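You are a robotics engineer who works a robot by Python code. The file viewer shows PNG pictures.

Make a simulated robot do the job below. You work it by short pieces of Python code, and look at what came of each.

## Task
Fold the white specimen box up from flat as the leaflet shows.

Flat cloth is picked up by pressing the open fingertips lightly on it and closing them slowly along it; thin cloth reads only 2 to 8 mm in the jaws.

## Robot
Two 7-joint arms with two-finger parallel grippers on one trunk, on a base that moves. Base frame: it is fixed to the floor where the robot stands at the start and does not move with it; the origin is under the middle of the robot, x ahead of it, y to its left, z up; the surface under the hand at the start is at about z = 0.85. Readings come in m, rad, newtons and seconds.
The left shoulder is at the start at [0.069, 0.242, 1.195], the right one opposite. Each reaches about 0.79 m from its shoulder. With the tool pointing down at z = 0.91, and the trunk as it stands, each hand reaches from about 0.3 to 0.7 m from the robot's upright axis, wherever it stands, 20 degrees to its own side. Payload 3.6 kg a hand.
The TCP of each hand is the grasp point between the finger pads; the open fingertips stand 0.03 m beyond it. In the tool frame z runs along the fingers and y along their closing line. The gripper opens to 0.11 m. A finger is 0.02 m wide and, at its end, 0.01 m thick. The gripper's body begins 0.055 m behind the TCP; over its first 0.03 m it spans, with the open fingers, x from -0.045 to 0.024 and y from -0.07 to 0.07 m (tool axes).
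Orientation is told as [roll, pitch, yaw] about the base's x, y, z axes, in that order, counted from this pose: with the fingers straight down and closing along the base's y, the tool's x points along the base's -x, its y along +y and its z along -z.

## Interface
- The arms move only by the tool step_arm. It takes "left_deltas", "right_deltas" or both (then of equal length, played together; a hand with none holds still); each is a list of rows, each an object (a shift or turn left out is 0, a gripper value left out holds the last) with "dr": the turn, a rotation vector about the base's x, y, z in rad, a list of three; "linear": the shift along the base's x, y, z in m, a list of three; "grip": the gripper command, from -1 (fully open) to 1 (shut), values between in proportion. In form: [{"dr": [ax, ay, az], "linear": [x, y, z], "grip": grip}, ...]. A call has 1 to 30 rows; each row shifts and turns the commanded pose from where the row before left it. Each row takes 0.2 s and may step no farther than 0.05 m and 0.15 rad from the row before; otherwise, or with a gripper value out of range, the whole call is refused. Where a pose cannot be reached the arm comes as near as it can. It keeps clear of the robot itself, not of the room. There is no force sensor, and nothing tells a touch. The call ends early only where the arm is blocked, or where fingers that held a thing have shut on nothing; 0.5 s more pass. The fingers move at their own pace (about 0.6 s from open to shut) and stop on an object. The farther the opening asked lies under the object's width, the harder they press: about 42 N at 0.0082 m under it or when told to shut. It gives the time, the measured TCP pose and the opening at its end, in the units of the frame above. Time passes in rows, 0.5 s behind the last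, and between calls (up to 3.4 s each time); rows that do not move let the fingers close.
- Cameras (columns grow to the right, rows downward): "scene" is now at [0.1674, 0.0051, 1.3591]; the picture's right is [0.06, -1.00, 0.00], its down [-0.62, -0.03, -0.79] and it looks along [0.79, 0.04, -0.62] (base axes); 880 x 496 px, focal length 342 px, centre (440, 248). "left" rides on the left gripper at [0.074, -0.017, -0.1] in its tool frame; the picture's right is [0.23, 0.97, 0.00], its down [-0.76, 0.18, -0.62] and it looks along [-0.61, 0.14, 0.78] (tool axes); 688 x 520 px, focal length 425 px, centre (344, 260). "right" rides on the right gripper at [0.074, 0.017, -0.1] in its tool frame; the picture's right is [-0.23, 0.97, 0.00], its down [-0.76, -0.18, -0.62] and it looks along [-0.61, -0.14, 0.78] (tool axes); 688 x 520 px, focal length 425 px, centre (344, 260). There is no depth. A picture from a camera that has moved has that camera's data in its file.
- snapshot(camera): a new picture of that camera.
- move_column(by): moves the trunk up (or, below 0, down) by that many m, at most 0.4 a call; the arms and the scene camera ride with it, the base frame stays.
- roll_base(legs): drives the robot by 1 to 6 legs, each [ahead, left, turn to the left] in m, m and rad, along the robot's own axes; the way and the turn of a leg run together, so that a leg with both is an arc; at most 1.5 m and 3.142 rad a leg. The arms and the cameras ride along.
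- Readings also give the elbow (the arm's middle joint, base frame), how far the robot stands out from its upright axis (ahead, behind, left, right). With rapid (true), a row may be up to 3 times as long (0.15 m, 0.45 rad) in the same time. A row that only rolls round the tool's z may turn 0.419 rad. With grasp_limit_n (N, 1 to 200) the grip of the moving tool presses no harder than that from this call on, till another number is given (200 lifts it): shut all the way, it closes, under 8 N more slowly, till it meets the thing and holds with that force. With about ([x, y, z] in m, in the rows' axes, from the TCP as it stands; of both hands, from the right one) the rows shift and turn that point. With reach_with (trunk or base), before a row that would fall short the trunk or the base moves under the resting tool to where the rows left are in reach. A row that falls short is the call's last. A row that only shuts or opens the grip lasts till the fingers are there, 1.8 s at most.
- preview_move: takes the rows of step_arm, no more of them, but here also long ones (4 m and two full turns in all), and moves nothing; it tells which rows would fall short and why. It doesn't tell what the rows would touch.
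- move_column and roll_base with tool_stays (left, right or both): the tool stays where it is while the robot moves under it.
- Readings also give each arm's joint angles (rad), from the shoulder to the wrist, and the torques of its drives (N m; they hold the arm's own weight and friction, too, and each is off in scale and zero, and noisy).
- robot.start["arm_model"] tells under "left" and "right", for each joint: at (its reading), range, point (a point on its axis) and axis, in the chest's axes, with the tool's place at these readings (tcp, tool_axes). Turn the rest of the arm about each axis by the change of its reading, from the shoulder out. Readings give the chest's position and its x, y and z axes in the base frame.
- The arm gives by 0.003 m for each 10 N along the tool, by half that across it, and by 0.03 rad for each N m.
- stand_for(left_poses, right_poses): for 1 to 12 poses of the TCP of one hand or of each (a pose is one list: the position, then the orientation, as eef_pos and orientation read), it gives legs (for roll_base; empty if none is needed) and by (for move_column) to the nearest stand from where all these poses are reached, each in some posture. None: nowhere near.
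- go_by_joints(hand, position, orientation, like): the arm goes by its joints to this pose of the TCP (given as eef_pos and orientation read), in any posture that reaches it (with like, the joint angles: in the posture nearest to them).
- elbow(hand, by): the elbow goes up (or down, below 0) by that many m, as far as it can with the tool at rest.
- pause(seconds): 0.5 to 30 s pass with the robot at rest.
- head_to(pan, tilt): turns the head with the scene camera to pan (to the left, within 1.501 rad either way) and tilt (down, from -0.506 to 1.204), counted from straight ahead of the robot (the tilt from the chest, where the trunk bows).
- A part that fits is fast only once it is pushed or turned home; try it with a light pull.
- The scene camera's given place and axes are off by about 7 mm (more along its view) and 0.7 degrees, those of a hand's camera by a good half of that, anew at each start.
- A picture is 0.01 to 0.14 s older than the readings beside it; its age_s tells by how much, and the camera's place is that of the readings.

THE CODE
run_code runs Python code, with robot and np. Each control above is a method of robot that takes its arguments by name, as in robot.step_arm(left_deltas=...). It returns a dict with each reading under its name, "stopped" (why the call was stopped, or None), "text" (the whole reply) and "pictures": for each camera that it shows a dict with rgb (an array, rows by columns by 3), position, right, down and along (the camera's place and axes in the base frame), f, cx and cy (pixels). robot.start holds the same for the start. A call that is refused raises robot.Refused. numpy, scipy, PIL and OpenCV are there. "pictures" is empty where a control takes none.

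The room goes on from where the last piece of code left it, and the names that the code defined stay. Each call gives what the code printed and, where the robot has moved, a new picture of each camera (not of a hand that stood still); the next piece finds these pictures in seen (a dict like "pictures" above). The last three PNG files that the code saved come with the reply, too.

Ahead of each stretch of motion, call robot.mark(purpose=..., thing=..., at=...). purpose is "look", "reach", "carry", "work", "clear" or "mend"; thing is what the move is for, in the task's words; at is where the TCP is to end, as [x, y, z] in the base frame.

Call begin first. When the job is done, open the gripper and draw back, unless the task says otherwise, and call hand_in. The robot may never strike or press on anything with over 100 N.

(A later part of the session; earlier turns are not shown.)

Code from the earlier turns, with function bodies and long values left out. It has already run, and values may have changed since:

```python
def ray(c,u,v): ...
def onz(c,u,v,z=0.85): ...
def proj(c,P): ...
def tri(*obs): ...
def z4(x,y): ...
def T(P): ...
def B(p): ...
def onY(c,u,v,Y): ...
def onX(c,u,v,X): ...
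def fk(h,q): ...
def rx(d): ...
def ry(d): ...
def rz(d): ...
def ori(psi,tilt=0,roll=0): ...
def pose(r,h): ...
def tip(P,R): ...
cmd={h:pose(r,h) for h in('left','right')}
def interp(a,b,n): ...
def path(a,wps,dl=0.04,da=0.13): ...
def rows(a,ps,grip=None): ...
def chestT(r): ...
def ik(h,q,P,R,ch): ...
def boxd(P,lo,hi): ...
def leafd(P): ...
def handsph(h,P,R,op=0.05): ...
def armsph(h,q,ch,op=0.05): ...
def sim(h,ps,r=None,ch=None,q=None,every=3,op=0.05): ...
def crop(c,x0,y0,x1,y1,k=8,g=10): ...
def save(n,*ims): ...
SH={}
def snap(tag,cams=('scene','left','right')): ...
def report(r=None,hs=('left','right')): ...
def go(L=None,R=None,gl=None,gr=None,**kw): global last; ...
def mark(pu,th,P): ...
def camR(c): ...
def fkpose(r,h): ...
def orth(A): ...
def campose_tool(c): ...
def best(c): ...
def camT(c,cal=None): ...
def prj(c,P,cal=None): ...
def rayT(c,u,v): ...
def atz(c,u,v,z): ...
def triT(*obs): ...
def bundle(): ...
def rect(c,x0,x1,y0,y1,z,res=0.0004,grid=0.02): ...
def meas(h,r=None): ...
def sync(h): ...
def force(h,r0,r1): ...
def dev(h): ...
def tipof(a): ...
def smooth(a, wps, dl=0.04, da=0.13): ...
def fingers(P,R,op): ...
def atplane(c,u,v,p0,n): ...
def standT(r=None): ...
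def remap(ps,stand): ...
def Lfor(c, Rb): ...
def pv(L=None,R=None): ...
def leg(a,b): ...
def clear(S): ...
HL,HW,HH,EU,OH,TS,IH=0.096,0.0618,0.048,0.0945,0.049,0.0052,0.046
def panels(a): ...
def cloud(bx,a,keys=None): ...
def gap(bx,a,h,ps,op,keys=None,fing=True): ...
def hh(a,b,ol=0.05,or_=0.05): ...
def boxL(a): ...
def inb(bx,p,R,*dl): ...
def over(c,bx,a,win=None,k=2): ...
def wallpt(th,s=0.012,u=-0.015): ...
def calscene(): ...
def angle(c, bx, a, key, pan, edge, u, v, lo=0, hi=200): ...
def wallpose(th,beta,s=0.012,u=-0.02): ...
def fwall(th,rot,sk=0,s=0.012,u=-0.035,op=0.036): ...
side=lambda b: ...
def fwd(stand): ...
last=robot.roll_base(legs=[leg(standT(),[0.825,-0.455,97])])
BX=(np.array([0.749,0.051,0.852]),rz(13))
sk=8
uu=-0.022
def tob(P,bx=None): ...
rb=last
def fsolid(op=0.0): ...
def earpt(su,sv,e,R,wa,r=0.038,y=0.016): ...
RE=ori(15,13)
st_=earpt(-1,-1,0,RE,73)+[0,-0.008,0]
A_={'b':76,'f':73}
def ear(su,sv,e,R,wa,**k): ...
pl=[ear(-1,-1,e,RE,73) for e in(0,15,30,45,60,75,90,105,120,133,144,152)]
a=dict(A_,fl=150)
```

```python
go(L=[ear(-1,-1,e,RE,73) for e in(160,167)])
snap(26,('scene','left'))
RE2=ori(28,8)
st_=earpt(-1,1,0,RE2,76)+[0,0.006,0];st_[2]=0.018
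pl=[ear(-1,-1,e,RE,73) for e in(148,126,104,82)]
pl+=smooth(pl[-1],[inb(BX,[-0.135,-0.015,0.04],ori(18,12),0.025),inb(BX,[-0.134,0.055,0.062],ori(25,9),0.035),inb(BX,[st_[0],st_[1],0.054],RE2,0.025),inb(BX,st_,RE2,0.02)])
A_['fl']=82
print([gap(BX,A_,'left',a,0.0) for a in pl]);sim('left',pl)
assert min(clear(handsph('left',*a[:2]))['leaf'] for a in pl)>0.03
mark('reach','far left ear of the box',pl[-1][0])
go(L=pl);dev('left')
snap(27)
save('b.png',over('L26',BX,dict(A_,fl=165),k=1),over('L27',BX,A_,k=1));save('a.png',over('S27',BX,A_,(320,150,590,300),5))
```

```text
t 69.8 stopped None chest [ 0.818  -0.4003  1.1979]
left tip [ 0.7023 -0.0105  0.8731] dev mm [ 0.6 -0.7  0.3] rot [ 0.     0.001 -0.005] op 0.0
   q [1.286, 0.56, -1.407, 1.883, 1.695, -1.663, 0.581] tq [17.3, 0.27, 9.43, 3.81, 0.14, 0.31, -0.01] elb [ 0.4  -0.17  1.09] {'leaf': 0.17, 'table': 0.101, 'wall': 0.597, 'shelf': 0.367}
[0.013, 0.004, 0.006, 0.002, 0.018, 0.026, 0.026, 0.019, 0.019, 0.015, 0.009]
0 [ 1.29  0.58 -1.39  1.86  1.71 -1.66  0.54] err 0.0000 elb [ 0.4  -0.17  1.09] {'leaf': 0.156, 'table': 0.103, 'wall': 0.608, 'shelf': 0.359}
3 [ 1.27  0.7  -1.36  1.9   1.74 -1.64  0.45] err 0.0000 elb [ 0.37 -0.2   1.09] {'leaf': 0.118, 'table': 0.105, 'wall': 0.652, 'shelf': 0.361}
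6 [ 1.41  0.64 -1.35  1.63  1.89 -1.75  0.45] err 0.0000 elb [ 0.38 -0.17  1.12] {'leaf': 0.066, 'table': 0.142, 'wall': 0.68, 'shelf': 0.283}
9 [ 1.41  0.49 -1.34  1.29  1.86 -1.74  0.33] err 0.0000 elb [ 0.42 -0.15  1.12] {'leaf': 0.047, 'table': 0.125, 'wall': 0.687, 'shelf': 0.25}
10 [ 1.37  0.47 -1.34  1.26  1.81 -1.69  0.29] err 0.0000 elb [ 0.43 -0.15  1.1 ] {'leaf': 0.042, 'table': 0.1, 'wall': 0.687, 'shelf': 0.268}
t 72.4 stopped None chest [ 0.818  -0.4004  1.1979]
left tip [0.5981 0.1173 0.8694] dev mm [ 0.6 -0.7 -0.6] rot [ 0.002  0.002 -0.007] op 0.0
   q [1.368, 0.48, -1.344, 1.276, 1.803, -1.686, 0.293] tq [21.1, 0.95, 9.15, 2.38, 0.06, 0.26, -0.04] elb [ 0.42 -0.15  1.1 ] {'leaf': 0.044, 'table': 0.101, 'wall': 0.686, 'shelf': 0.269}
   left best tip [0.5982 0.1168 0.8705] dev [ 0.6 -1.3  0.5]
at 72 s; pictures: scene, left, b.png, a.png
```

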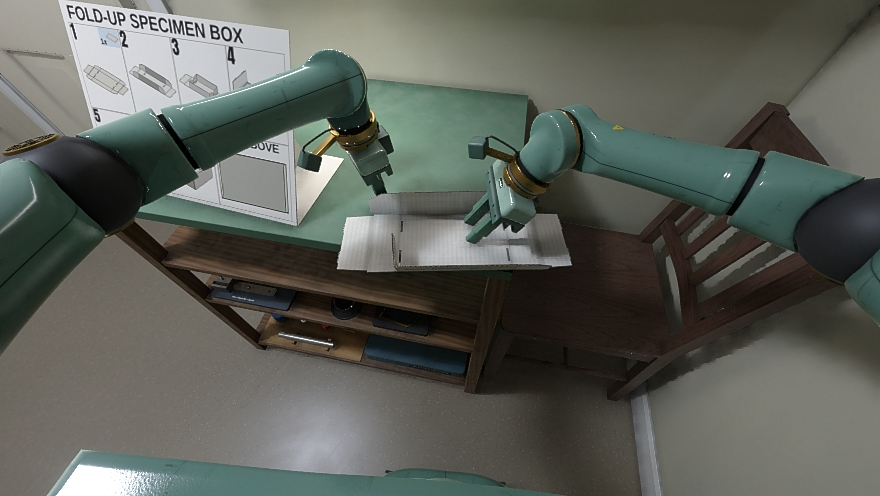

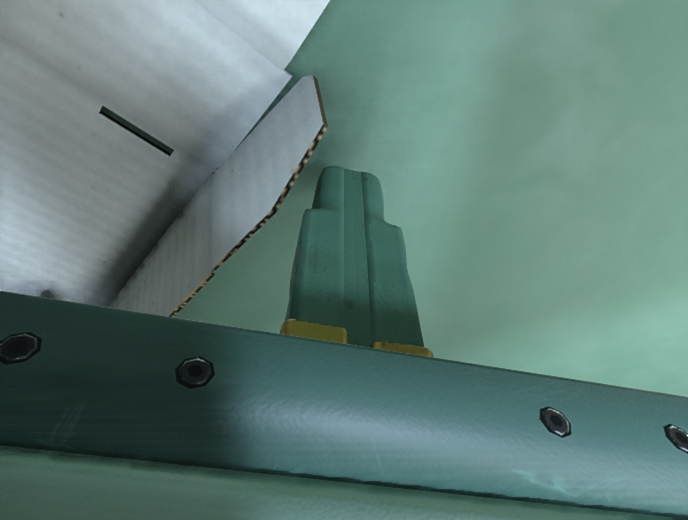

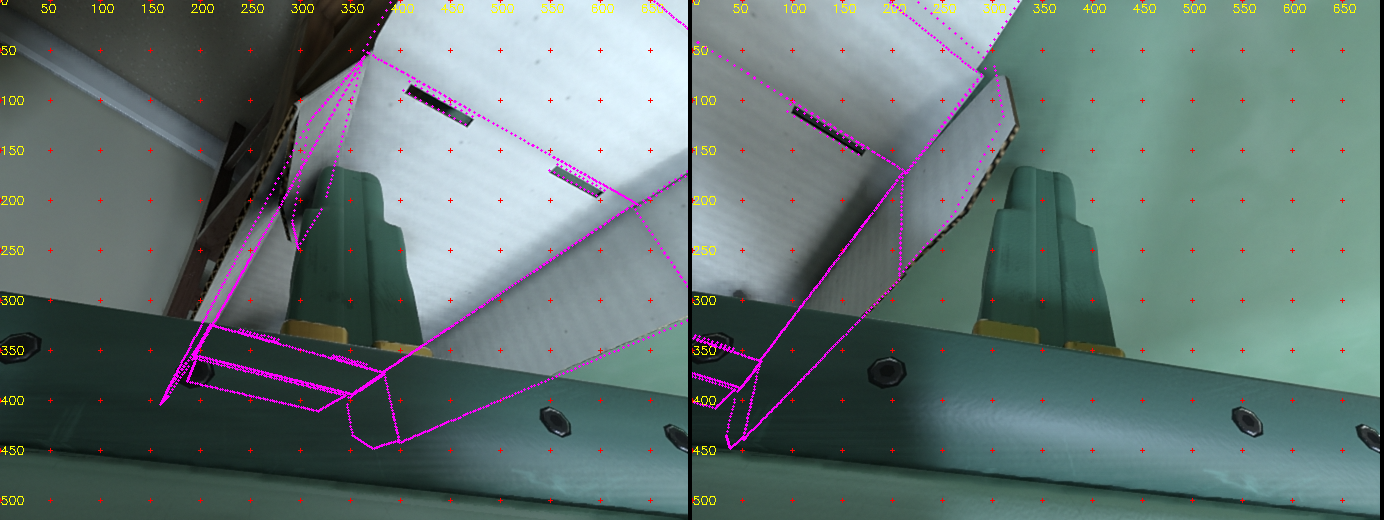

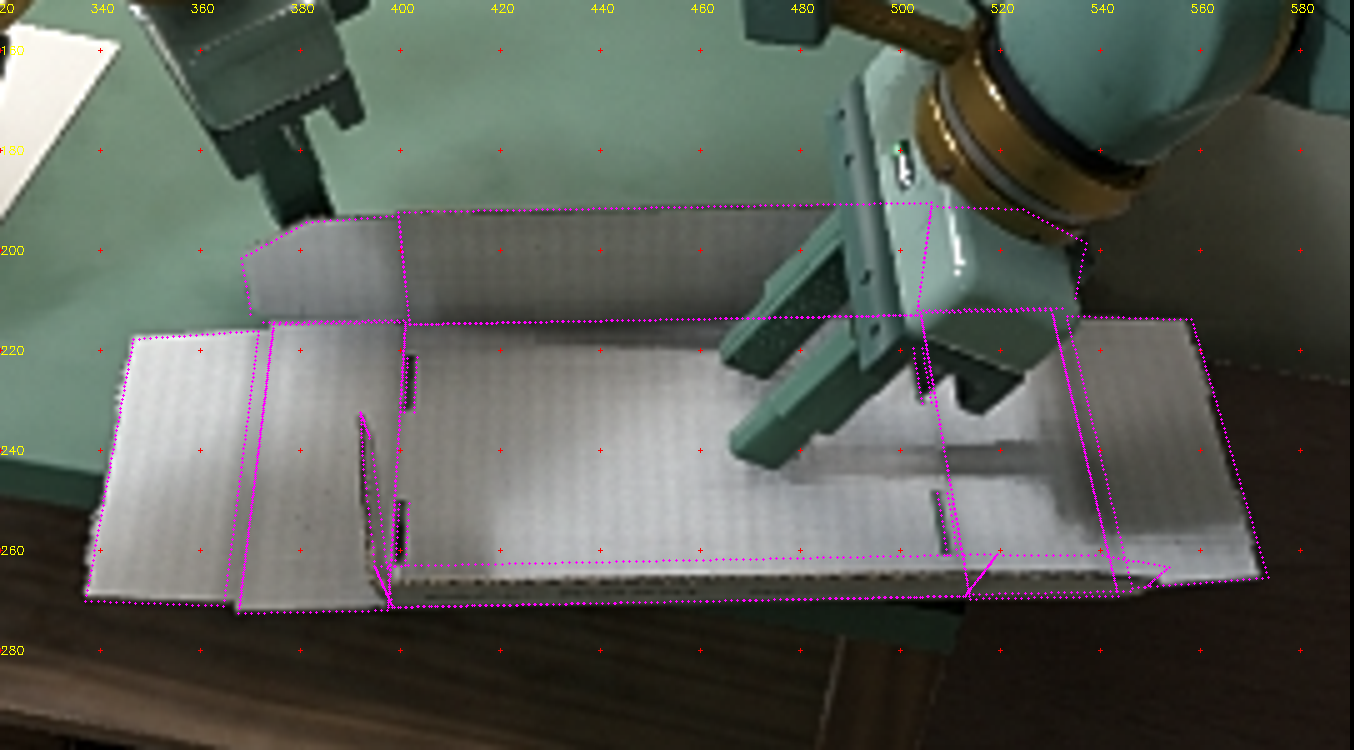

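```python
print(angle('S27',BX,A_,'f','f',(2,3),460,265.6,30,120))
pl=[ear(-1,1,e,RE2,76) for e in(0,15,30,45,60,75,90,105,120,133,144,154,162,168)]
print([gap(BX,dict(A_,f=68),'left',a,0,keys=['fl']) for a in pl],[hh(a,cmd['right'],0,0.03) for a in pl])
mark('work','far left ear of the box',pl[-1][0])
go(L=pl);dev('left')
snap(28)
a=dict(A_,bl=167,f=67)
save('b.png',over('L28',BX,a,k=1),over('R28',BX,a,k=1));save('a.png',over('S28',BX,a,(320,150,590,300),5))
```

```text
[66.5]
[0.069, 0.062, 0.058, 0.056, 0.047, 0.036, 0.027, 0.024, 0.029, 0.034, 0.04, 0.046, 0.051, 0.055] [0.081, 0.085, 0.086, 0.084, 0.081, 0.075, 0.068, 0.058, 0.047, 0.039, 0.033, 0.026, 0.022, 0.019]
t 75.6 stopped None chest [ 0.8181 -0.4003  1.1979]
left tip [0.6806 0.0811 0.8725] dev mm [ 0.5 -0.9 -0. ] rot [0.    0.003 0.   ] op 0.0
   q [1.375, 0.393, -1.408, 1.438, 1.775, -1.707, 0.569] tq [20.38, -0.49, 10.14, 2.64, 0.05, 0.3, -0.03] elb [ 0.45 -0.14  1.1 ] {'leaf': 0.132, 'table': 0.103, 'wall': 0.603, 'shelf': 0.292}
   left best tip [0.6804 0.0821 0.8725] dev [ 0.3  0.1 -0. ]
at 76 s; pictures: scene, left, b.png, a.png
```

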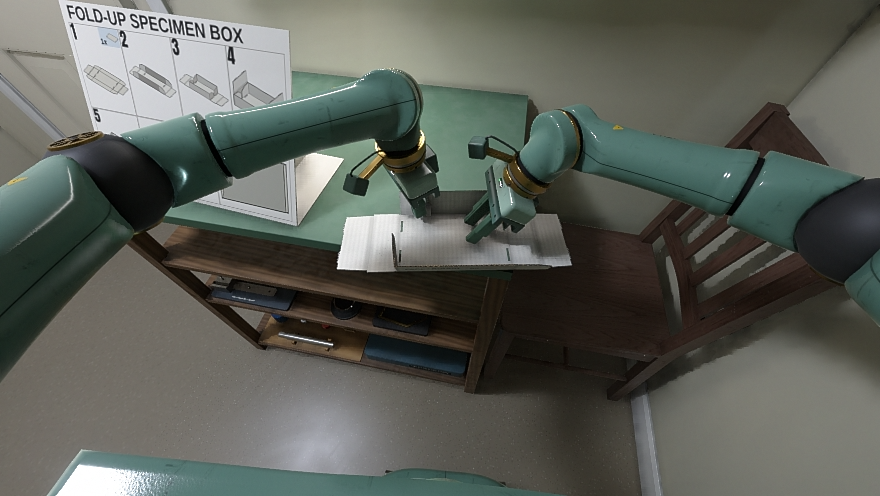

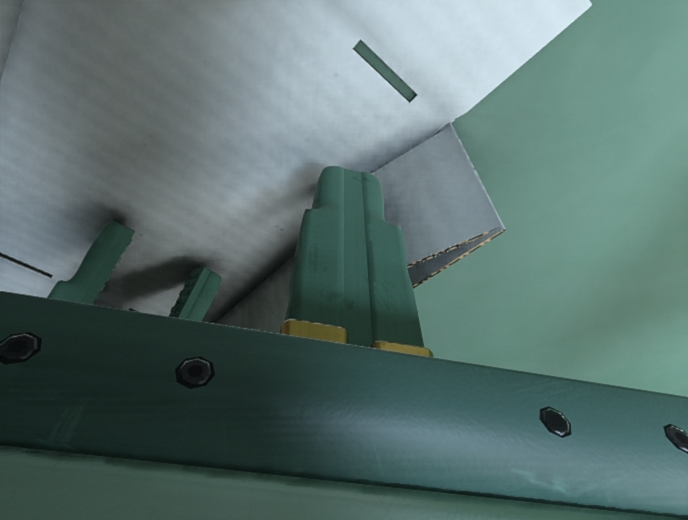

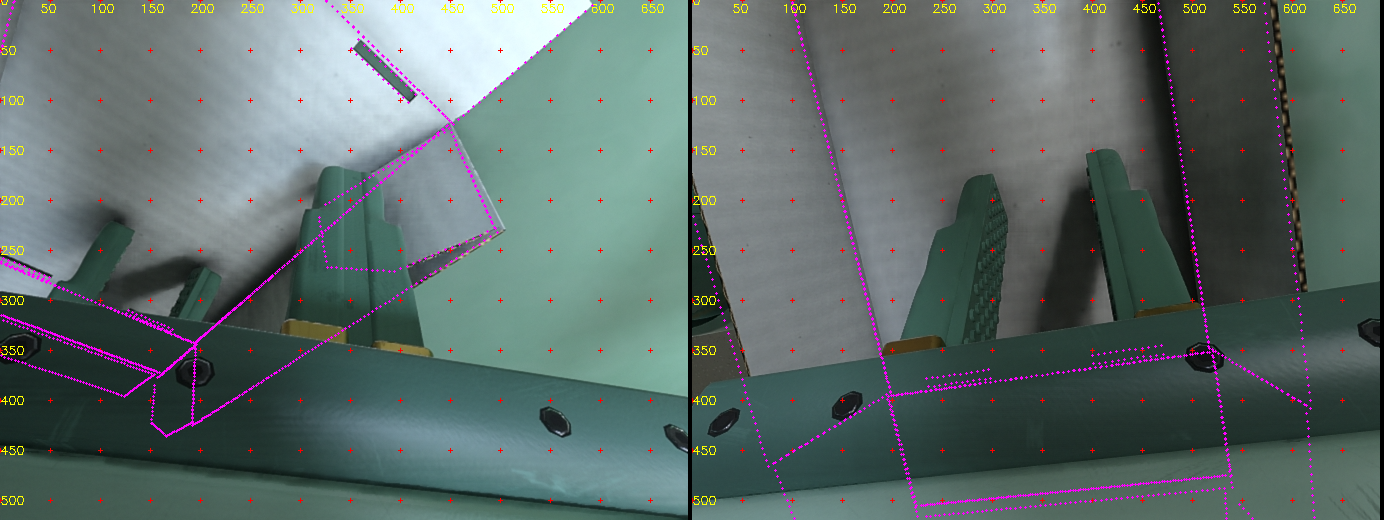

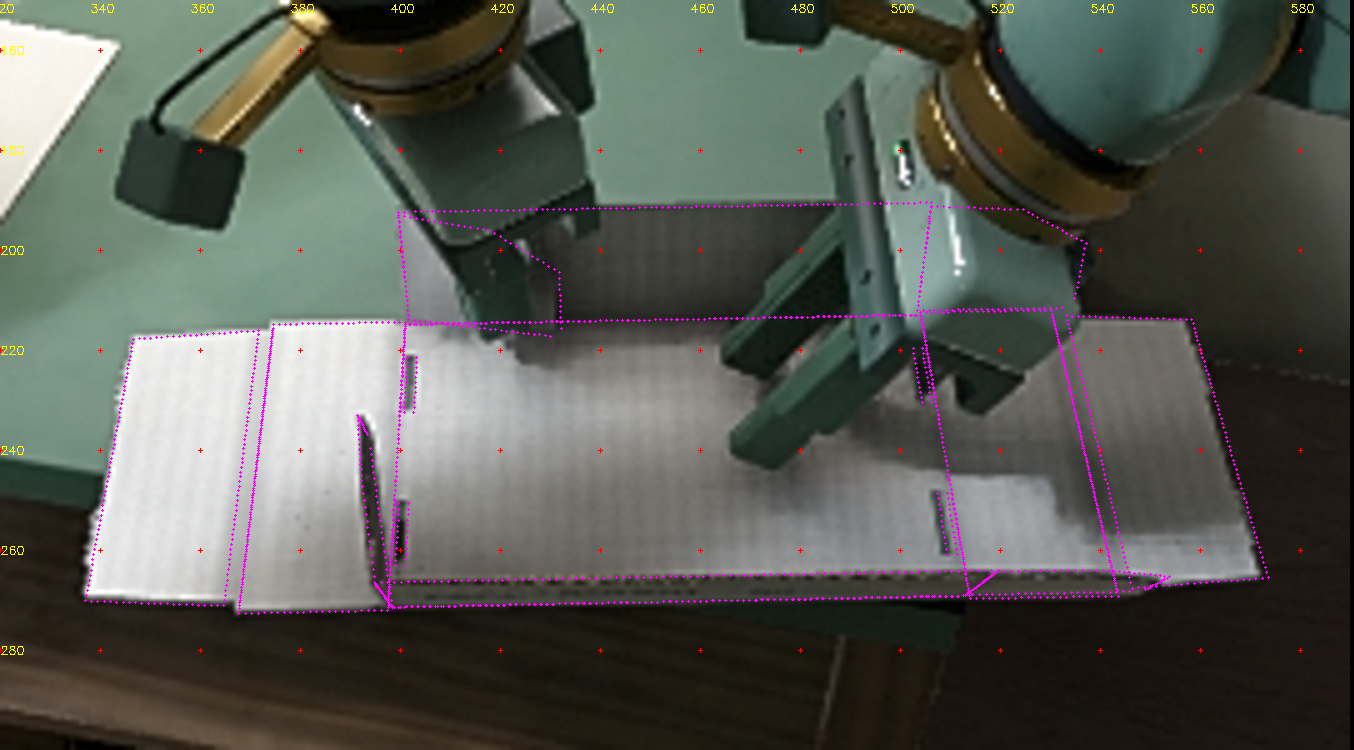

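```python
LH=ori(0,20)
pl=[ear(-1,1,e,RE2,76) for e in(148,126,104,84)]
pl+=smooth(pl[-1],[inb(BX,[-0.122,0.03,0.04],ori(24,9),0.02),inb(BX,[-0.108,0.024,0.068],ori(16,13),0.025),inb(BX,[-0.066,0.018,0.062],ori(6,18),0.03),inb(BX,[-0.045,0.017,0.014],LH,0.02)])
pl+=path(pl[-1],[inb(BX,[-0.045,0.017,-0.0008],LH)],dl=0.005)
A_.update(bl=82,f=67)
print([gap(BX,A_,'left',a,0.0 if i<7 else 0.04,keys=['bl','fl','b','f']) for i,a in enumerate(pl)],[hh(a,cmd['right'],0.04,0.03) for a in pl])
mark('reach','hold the box floor down',pl[-1][0])
go(L=pl,gl={6:0.04});dev('left')
snap(29)
save('b.png',over('L29',BX,A_,k=1),over('R29',BX,A_,k=1));save('a.png',over('S29',BX,A_,(320,150,590,300),5))
```

```text
[0.009, 0.002, 0.002, 0.002, 0.008, 0.017, 0.017, 0.021, 0.027, 0.023, 0.017, 0.016, 0.015, 0.015] [0.03, 0.044, 0.059, 0.071, 0.083, 0.083, 0.072, 0.052, 0.043, 0.041, 0.046, 0.048, 0.049, 0.051]
t 78.6 stopped None chest [ 0.8179 -0.401   1.1982]
left tip [0.6997 0.0581 0.8552] dev mm [-1.6  0.6  4. ] rot [0.    0.004 0.001] op 0.0398
   q [1.213, 0.48, -1.274, 1.531, 1.749, -1.543, -0.052] tq [11.44, -0.28, 4.06, 3.65, 0.3, 0.24, -0.04] elb [ 0.43 -0.17  1.07] {'leaf': 0.102, 'table': 0.078, 'wall': 0.624, 'shelf': 0.326}
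   left best tip [0.6994 0.058  0.8558] dev [-1.8  0.5  4.6]
at 79 s; pictures: scene, left, b.png, a.png
```

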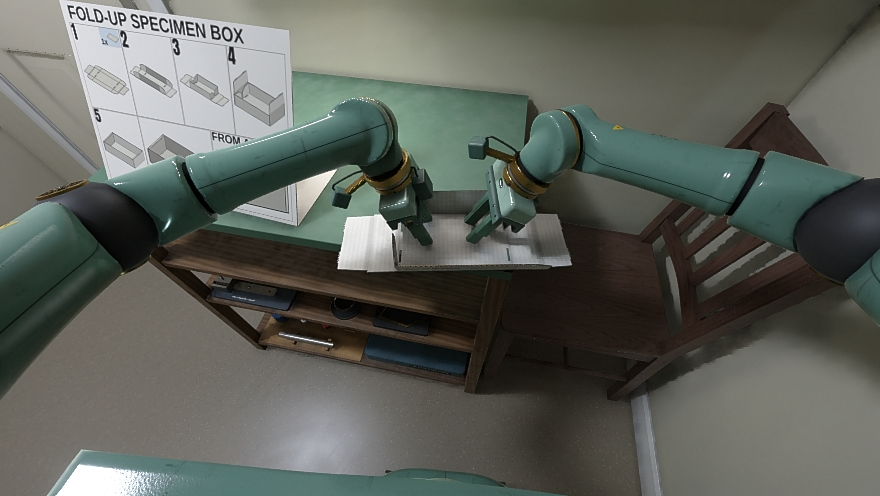

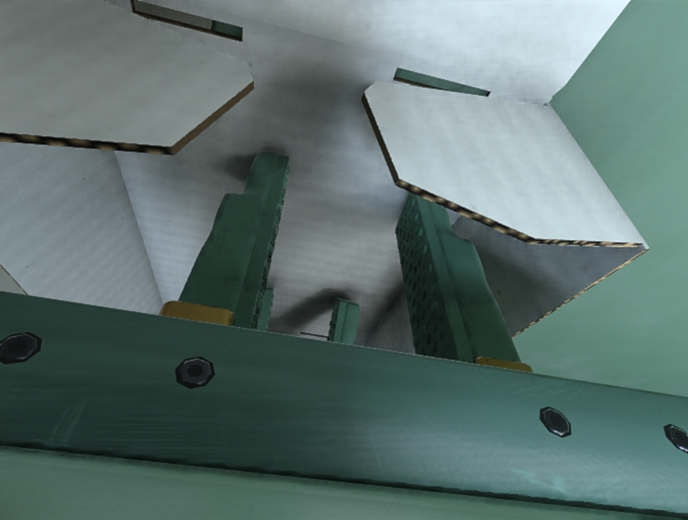

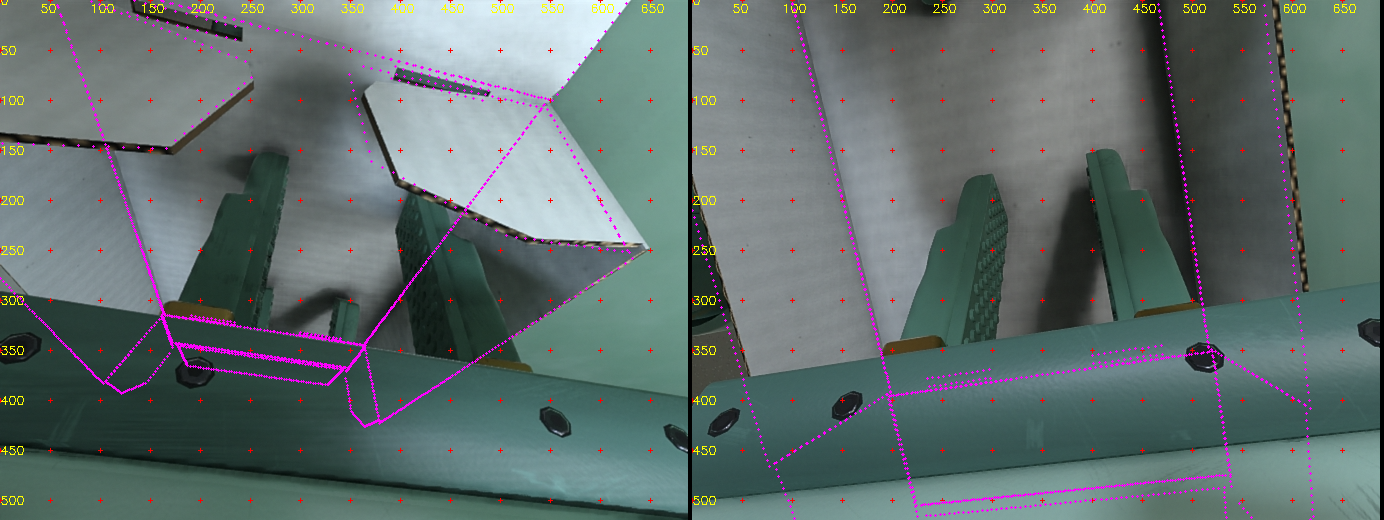

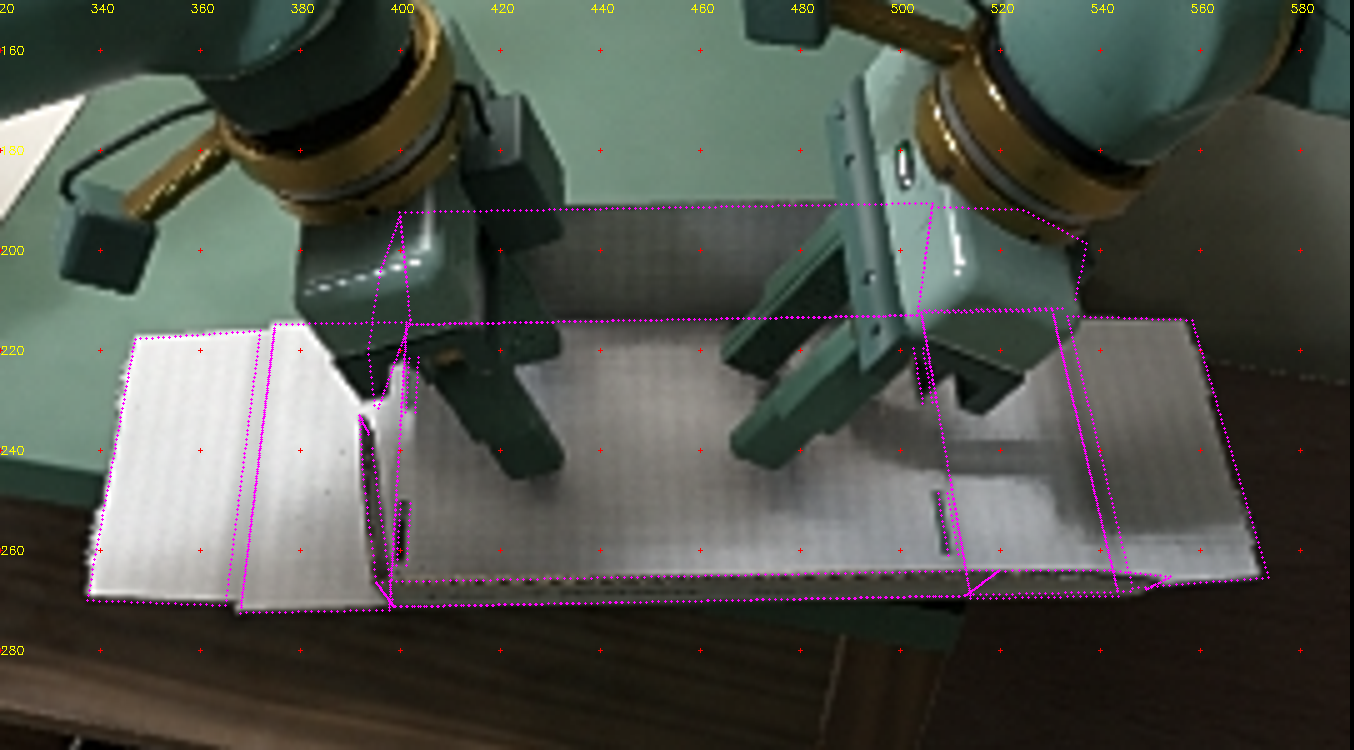

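```python
A_.update(b=72,bl=85)
RR=ori(0,-17)
st_=earpt(1,1,0,RR,72)+[0,0.009,0];st_[2]=0.02
pr=smooth(cmd['right'],[inb(BX,[0.032,0.017,0.025],ori(0,-28),0.025),inb(BX,[0.09,0.04,0.066],ori(0,-21)),inb(BX,[st_[0],st_[1],0.058],RR,0.035),inb(BX,st_,RR,0.02)])
print([gap(BX,A_,'right',a,0.03 if i<4 else 0,keys=['b','br']) for i,a in enumerate(pr)])
mark('reach','far right ear of the box',pr[-1][0])
pr2=[ear(1,1,e,RR,75) for e in(-3,14,30,45,60,75,90,105,120,133,144,154,162,168)]
print([hh(cmd['left'],a,0.04,0) for a in pr2]);sim('right',pr+pr2,every=5)
go(R=pr,gr={1:0},grasp_limit_n=30)
snap(30,('scene','right'))
mark('work','far right ear of the box',pr2[-1][0])
assert last['right_opening']<0.006
go(R=pr2);dev('right')
snap(31)
a=dict(A_,br=167)
save('b.png',over('R30',BX,A_,k=1),over('R31',BX,a,k=1));save('a.png',over('S31',BX,a,(320,150,590,300),5))
```

```text
[0.025, 0.026, 0.021, 0.023, 0.024, 0.016, 0.013]
[0.122, 0.123, 0.123, 0.121, 0.115, 0.107, 0.097, 0.088, 0.079, 0.071, 0.065, 0.061, 0.057, 0.055]
0 [ 1.44  0.41 -1.56  1.37 -1.79  1.25 -1.16] err 0.0000 elb [ 1.12 -0.06  1.12] {'leaf': 0.265, 'table': 0.08, 'wall': 0.173, 'shelf': 0.282}
5 [ 1.59  0.28 -1.66  0.85 -1.74  1.52 -1.61] err 0.0000 elb [ 1.08 -0.04  1.16] {'leaf': 0.311, 'table': 0.122, 'wall': 0.213, 'shelf': 0.195}
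10 [ 1.54  0.45 -1.67  1.22 -1.8   1.4  -1.37] err 0.0000 elb [ 1.13 -0.05  1.14] {'leaf': 0.321, 'table': 0.101, 'wall': 0.159, 'shelf': 0.243}
15 [ 1.55  0.42 -1.67  1.35 -1.85  1.38 -1.19] err 0.0001 elb [ 1.12 -0.05  1.15] {'leaf': 0.283, 'table': 0.097, 'wall': 0.168, 'shelf': 0.258}
20 [ 1.54  0.3  -1.66  1.19 -1.84  1.38 -1.23] err 0.0001 elb [ 1.08 -0.05  1.14] {'leaf': 0.251, 'table': 0.091, 'wall': 0.206, 'shelf': 0.254}
t 80.4 stopped None chest [ 0.8179 -0.4004  1.1979]
right tip [0.8541 0.1792 0.8763] dev mm [-1.2  0.1  4.3] rot [-0.005  0.     0.001] op 0.0001
   q [1.55, 0.262, -1.663, 0.812, -1.737, 1.487, -1.627] tq [17.45, 0.65, 6.82, 0.58, 0.07, -0.04, -0.02] elb [ 1.07 -0.04  1.14] {'leaf': 0.312, 'table': 0.101, 'wall': 0.218, 'shelf': 0.213}
t 84.2 stopped None chest [ 0.818  -0.4005  1.1979]
right tip [0.7972 0.1115 0.8726] dev mm [1.1 0.  0.4] rot [ 0.    -0.001 -0.001] op 0.0001
   q [1.541, 0.309, -1.667, 1.201, -1.836, 1.384, -1.229] tq [15.86, -0.58, 8.68, 0.53, 0.12, -0.12, -0.08] elb [ 1.09 -0.05  1.14] {'leaf': 0.252, 'table': 0.092, 'wall': 0.204, 'shelf': 0.253}
   right best tip [0.7972 0.1106 0.8732] dev [ 1.1 -0.8  1.1]
at 84 s; pictures: scene, right, b.png, a.png
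```

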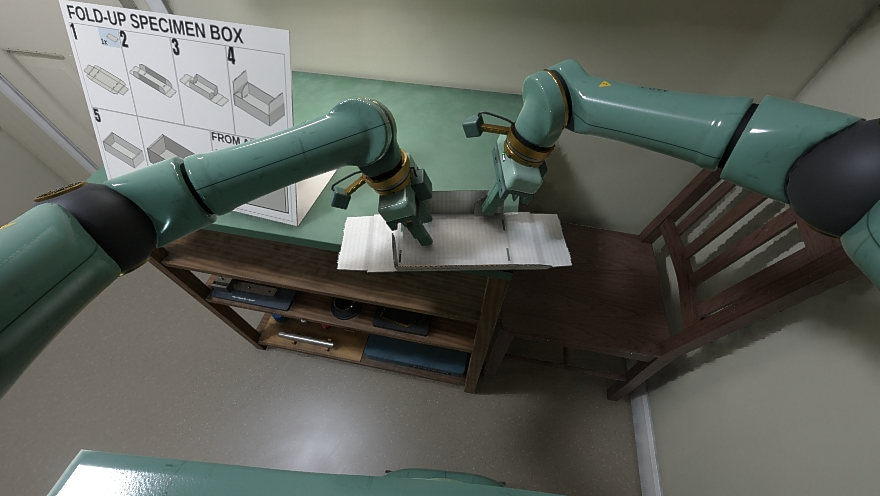

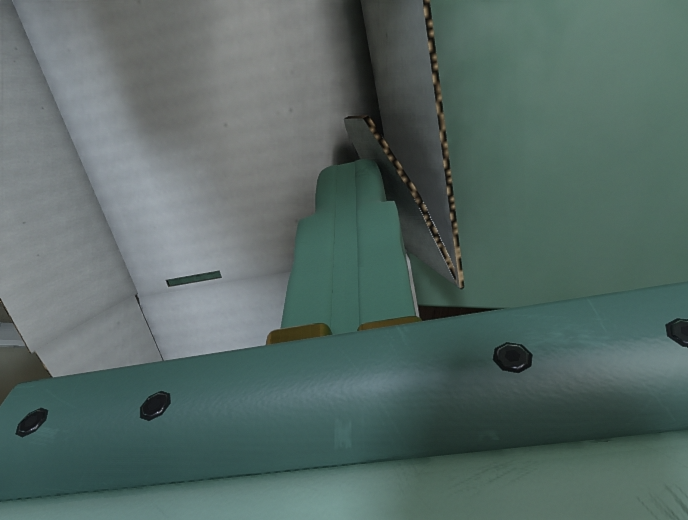

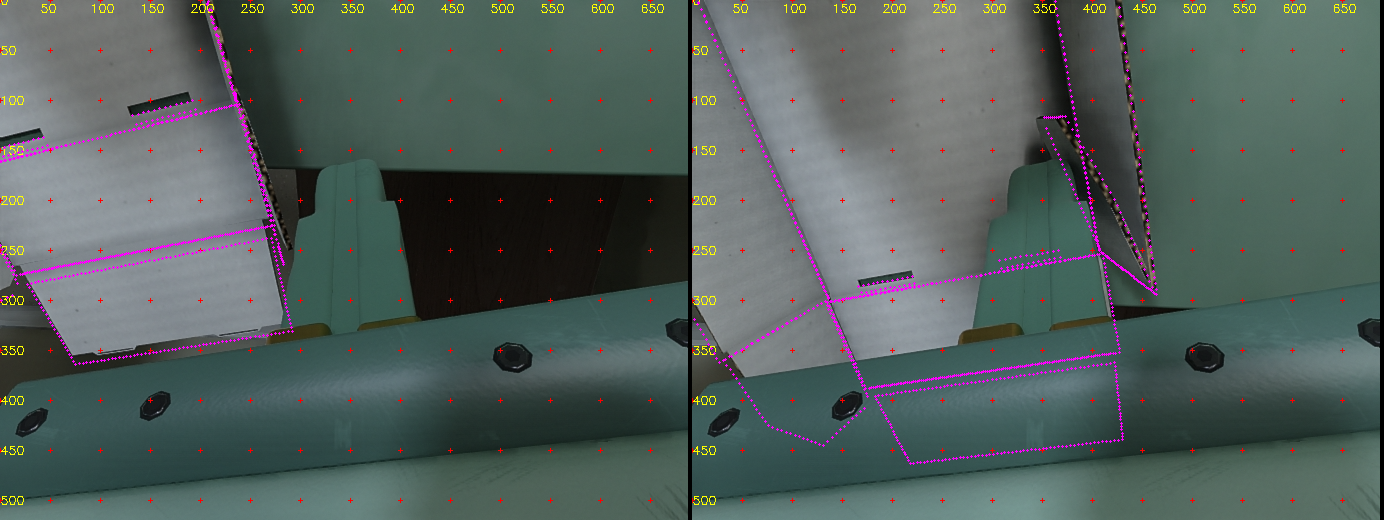

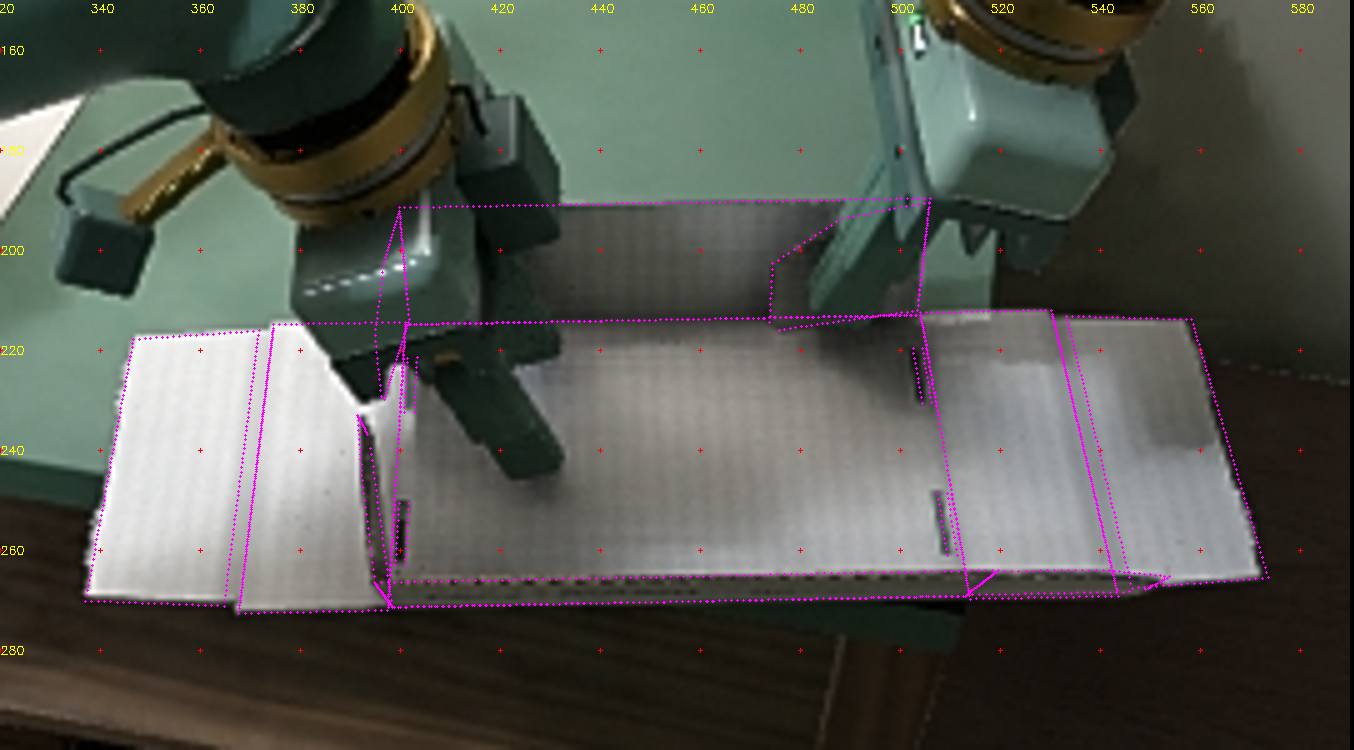

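```python
A_.update(br=83)
st_=earpt(1,-1,0,RR,67)+[0,-0.008,0];st_[2]=0.018
pr=[ear(1,1,e,RR,75) for e in(148,126,104,82)]
pr+=smooth(pr[-1],[inb(BX,[0.132,0.015,0.038],RR,0.025),inb(BX,[0.133,-0.058,0.062],RR,0.035),inb(BX,[st_[0],st_[1],0.053],RR,0.025),inb(BX,st_,RR,0.02)])
print([gap(BX,A_,'right',a,0) for a in pr])
mark('reach','near right ear of the box',pr[-1][0])
go(R=pr)
snap(32,('scene','right'))
pr2=[ear(1,-1,e,RR,w) for e,w in zip((0,15,30,45,60,75,90,105,120,133,144,154,162,168),[67,70,73]+[74]*11)]
mark('work','near right ear of the box',pr2[-1][0])
go(R=pr2);dev('right')
snap(33)
a=dict(A_,fr=167)
save('b.png',over('R32',BX,A_,k=1),over('R33',BX,a,k=1));save('a.png',over('S33',BX,a,(320,150,590,300),5))
save('c.png',crop(SH['L24'],560,60,688,170,7),crop(SH['R30'],60,300,160,380,7))
```

```text
[0.01, 0.002, 0.006, 0.002, 0.018, 0.024, 0.04, 0.024, 0.02, 0.021, 0.015, 0.012]
t 87.0 stopped None chest [ 0.8181 -0.4004  1.1979]
right tip [ 0.902  -0.0234  0.8677] dev mm [ 0.4 -2.5 -2.3] rot [-0.002 -0.001  0.   ] op 0.0001
   q [1.506, 0.805, -1.717, 1.995, -2.039, 1.3, -0.864] tq [11.98, 1.29, 9.09, 2.41, -0.05, -0.18, -0.04] elb [ 1.23 -0.1   1.14] {'leaf': 0.379, 'table': 0.108, 'wall': 0.058, 'shelf': 0.353}
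t 90.1 stopped None chest [ 0.8181 -0.4005  1.1979]
right tip [0.8207 0.0172 0.8735] dev mm [2.7 0.4 1.2] rot [ 0.    -0.001 -0.001] op 0.0001
   q [1.524, 0.518, -1.684, 1.719, -1.993, 1.333, -0.869] tq [13.62, 0.52, 9.7, 1.57, 0.06, -0.15, -0.1] elb [ 1.15 -0.06  1.14] {'leaf': 0.289, 'table': 0.092, 'wall': 0.139, 'shelf': 0.318}
   right best tip [0.8192 0.0169 0.8736] dev [1.2 0.1 1.2]
at 90 s; pictures: scene, right, b.png, a.png, c.png
```

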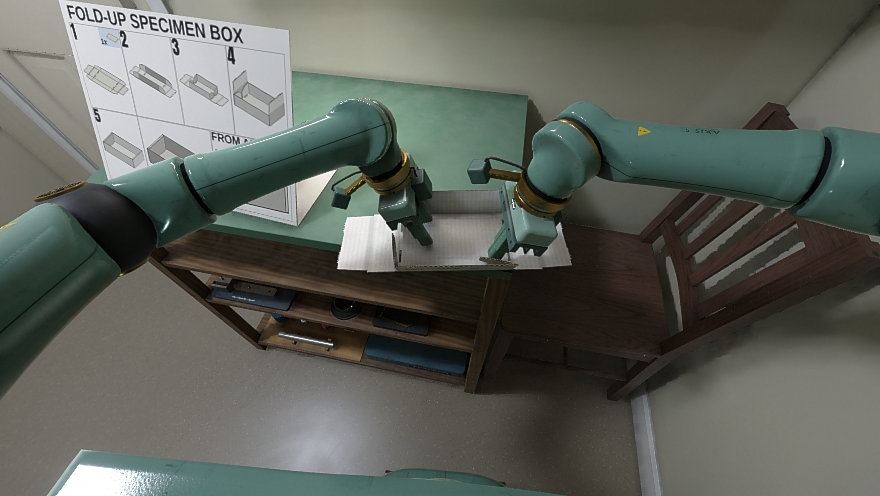

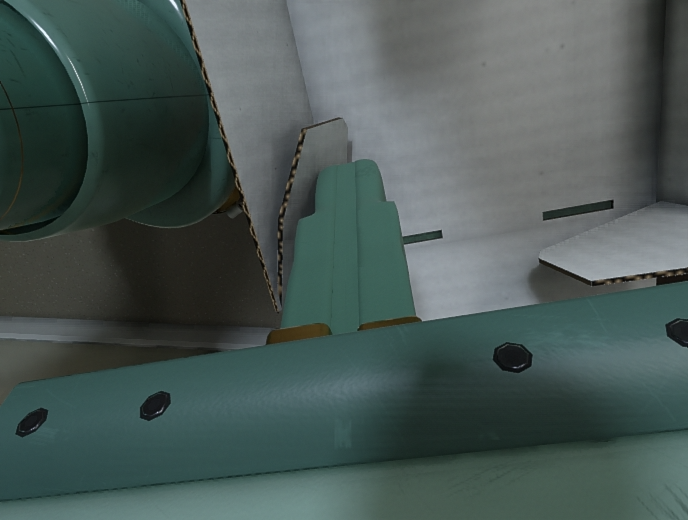

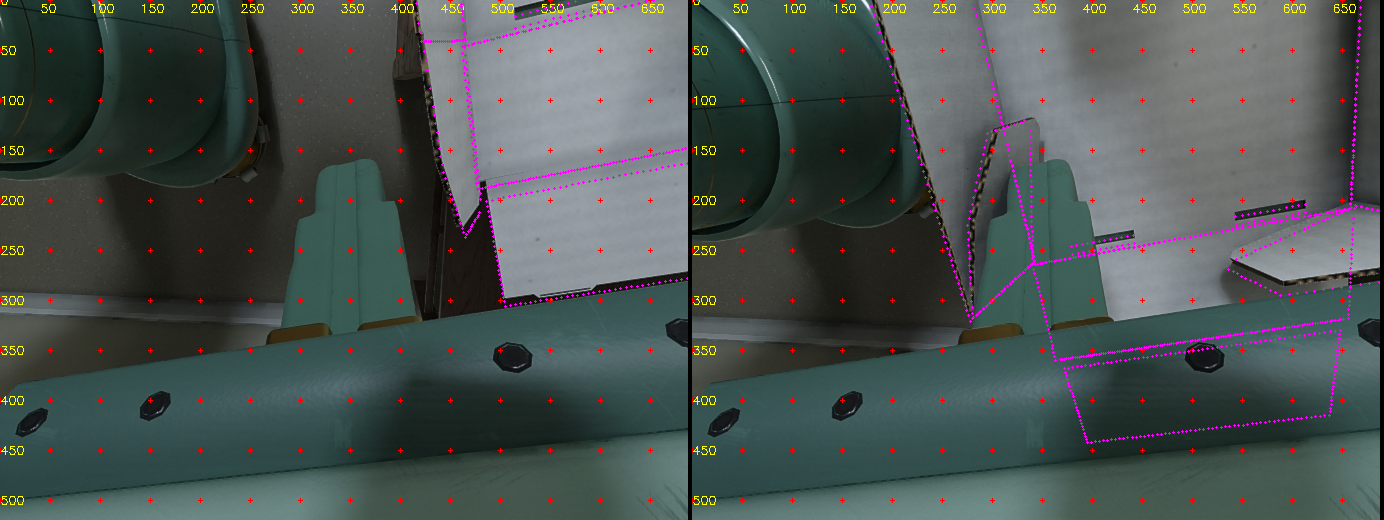

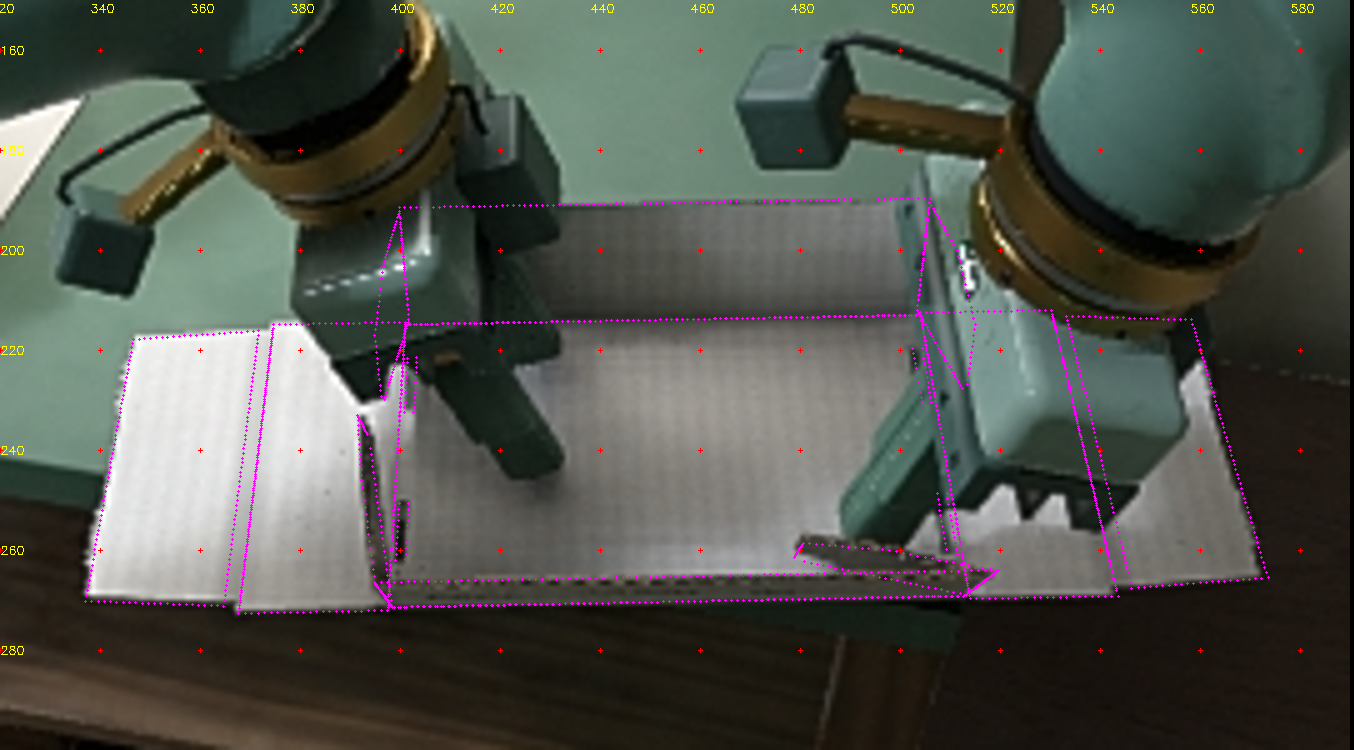

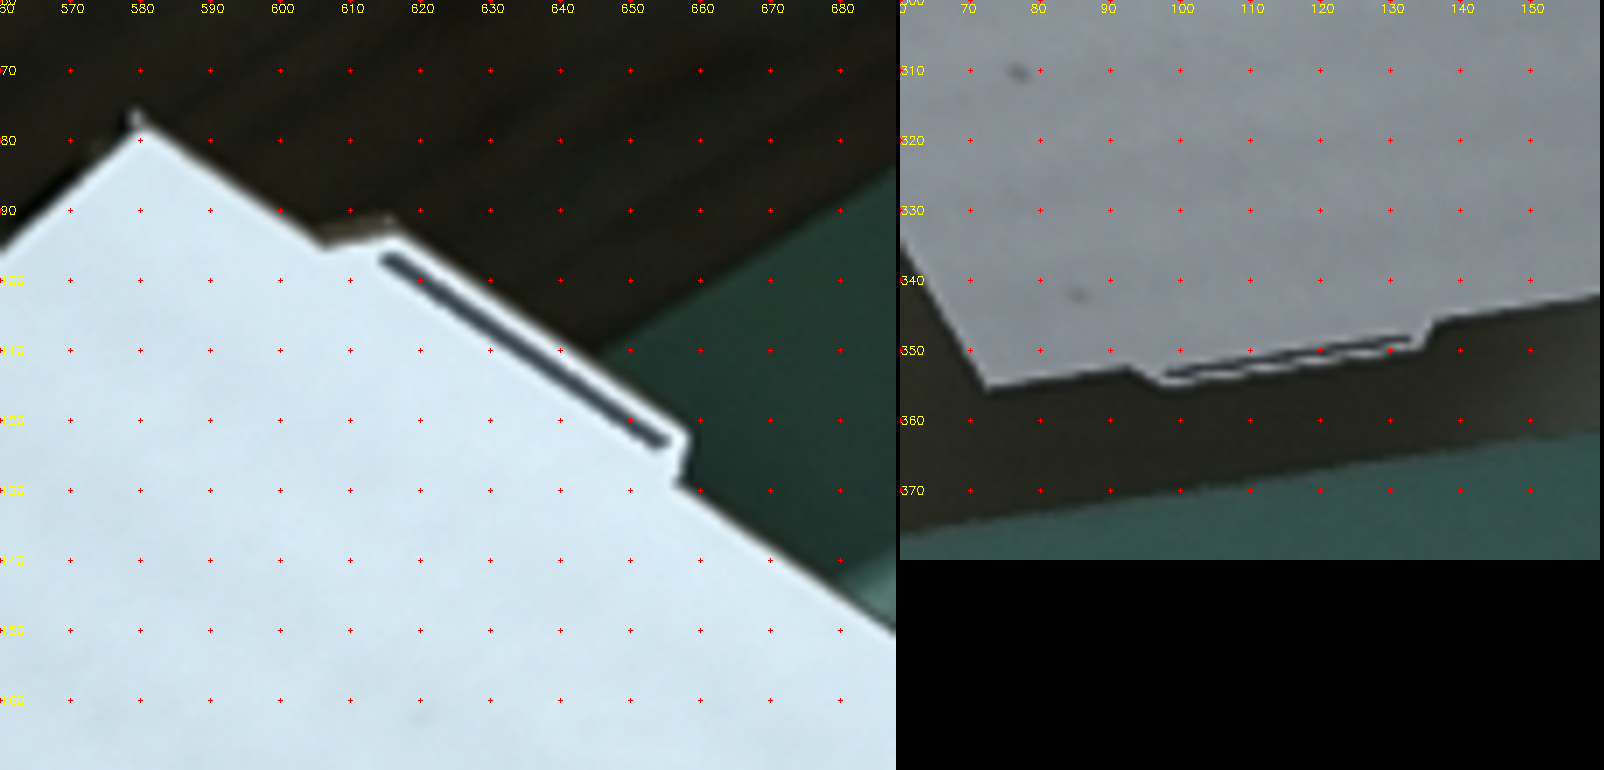

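```python
A_.update(fr=82)
BXR=(BX[0]+BX[1]@[-0.002,0,0],BX[1])
def flappt(t1,psi,r):
    a=np.radians([t1,t1+0.55*psi,t1+psi]);e=np.stack([np.cos(a),np.sin(a)],1)
    return OH*e[0]+TS*e[1]+r*e[2]+0.001*np.array([e[2,1],-e[2,0]])+[0,-0.0008]
def flapV(t1,psi,beta=30,s=0.012):
    b=np.radians(beta);d=np.array([-np.sin(b),-np.cos(b)]);n=np.array([-np.cos(b),np.sin(b)])
    c=flappt(t1,psi,IH)+s*d if t1+psi<90-beta else flappt(t1,psi,IH-s)
    c=c-0.01*n;return np.array([HL+c[0],0,c[1]]),ori(0,-beta)
p0,R0_=flapV(0,0,30,0.018)
pr=[ear(1,-1,e,RR,74) for e in(148,126,104,82)]
pr+=smooth(pr[-1],[inb(BXR,[0.15,-0.018,0.026],ori(0,-22),0.03),inb(BXR,[0.208,-0.002,0.018],ori(0,-28),0.03),inb(BXR,p0+[0.009,0,0],R0_,0.018)])
print([gap(BXR,A_,'right',a,0.02) for a in pr]);sim('right',pr)
mark('reach','right end flap of the box',pr[-1][0])
go(R=pr,gr={5:0.02});dev('right')
snap(34)
save('b.png',over('R34',BXR,A_));save('a.png',over('S34',BX,A_,(320,150,620,300),5))
```

```text
[0.008, 0.001, 0.005, 0.001, 0.022, 0.021, 0.022, 0.019, 0.005, 0.009]
0 [ 1.53  0.52 -1.68  1.67 -1.97  1.34 -0.92] err 0.0000 elb [ 1.15 -0.06  1.14] {'leaf': 0.291, 'table': 0.095, 'wall': 0.139, 'shelf': 0.307}
3 [ 1.54  0.62 -1.68  1.68 -1.93  1.34 -1.03] err 0.0000 elb [ 1.18 -0.07  1.15] {'leaf': 0.327, 'table': 0.106, 'wall': 0.11, 'shelf': 0.295}
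6 [ 1.46  0.79 -1.6   1.48 -1.68  1.32 -1.48] err 0.0000 elb [ 1.23 -0.1   1.14] {'leaf': 0.425, 'table': 0.136, 'wall': 0.063, 'shelf': 0.271}
9 [ 1.35  0.75 -1.58  1.35 -1.6   1.25 -1.61] err 0.0000 elb [ 1.22 -0.1   1.11] {'leaf': 0.439, 'table': 0.111, 'wall': 0.071, 'shelf': 0.307}
t 92.6 stopped None chest [ 0.8181 -0.4004  1.1979]
right tip [0.9484 0.0953 0.8315] dev mm [ 1.6 -1.3  1.9] rot [ 0.001 -0.004  0.006] op 0.0198
   q [1.354, 0.763, -1.571, 1.363, -1.611, 1.253, -1.604] tq [13.78, 2.66, 8.66, 1.66, 0.2, -0.04, -0.04] elb [ 1.22 -0.1   1.11] {'leaf': 0.441, 'table': 0.114, 'wall': 0.069, 'shelf': 0.306}
   right best tip [0.9493 0.0952 0.8309] dev [ 2.5 -1.4  1.3]
at 93 s; pictures: scene, right, b.png, a.png
```

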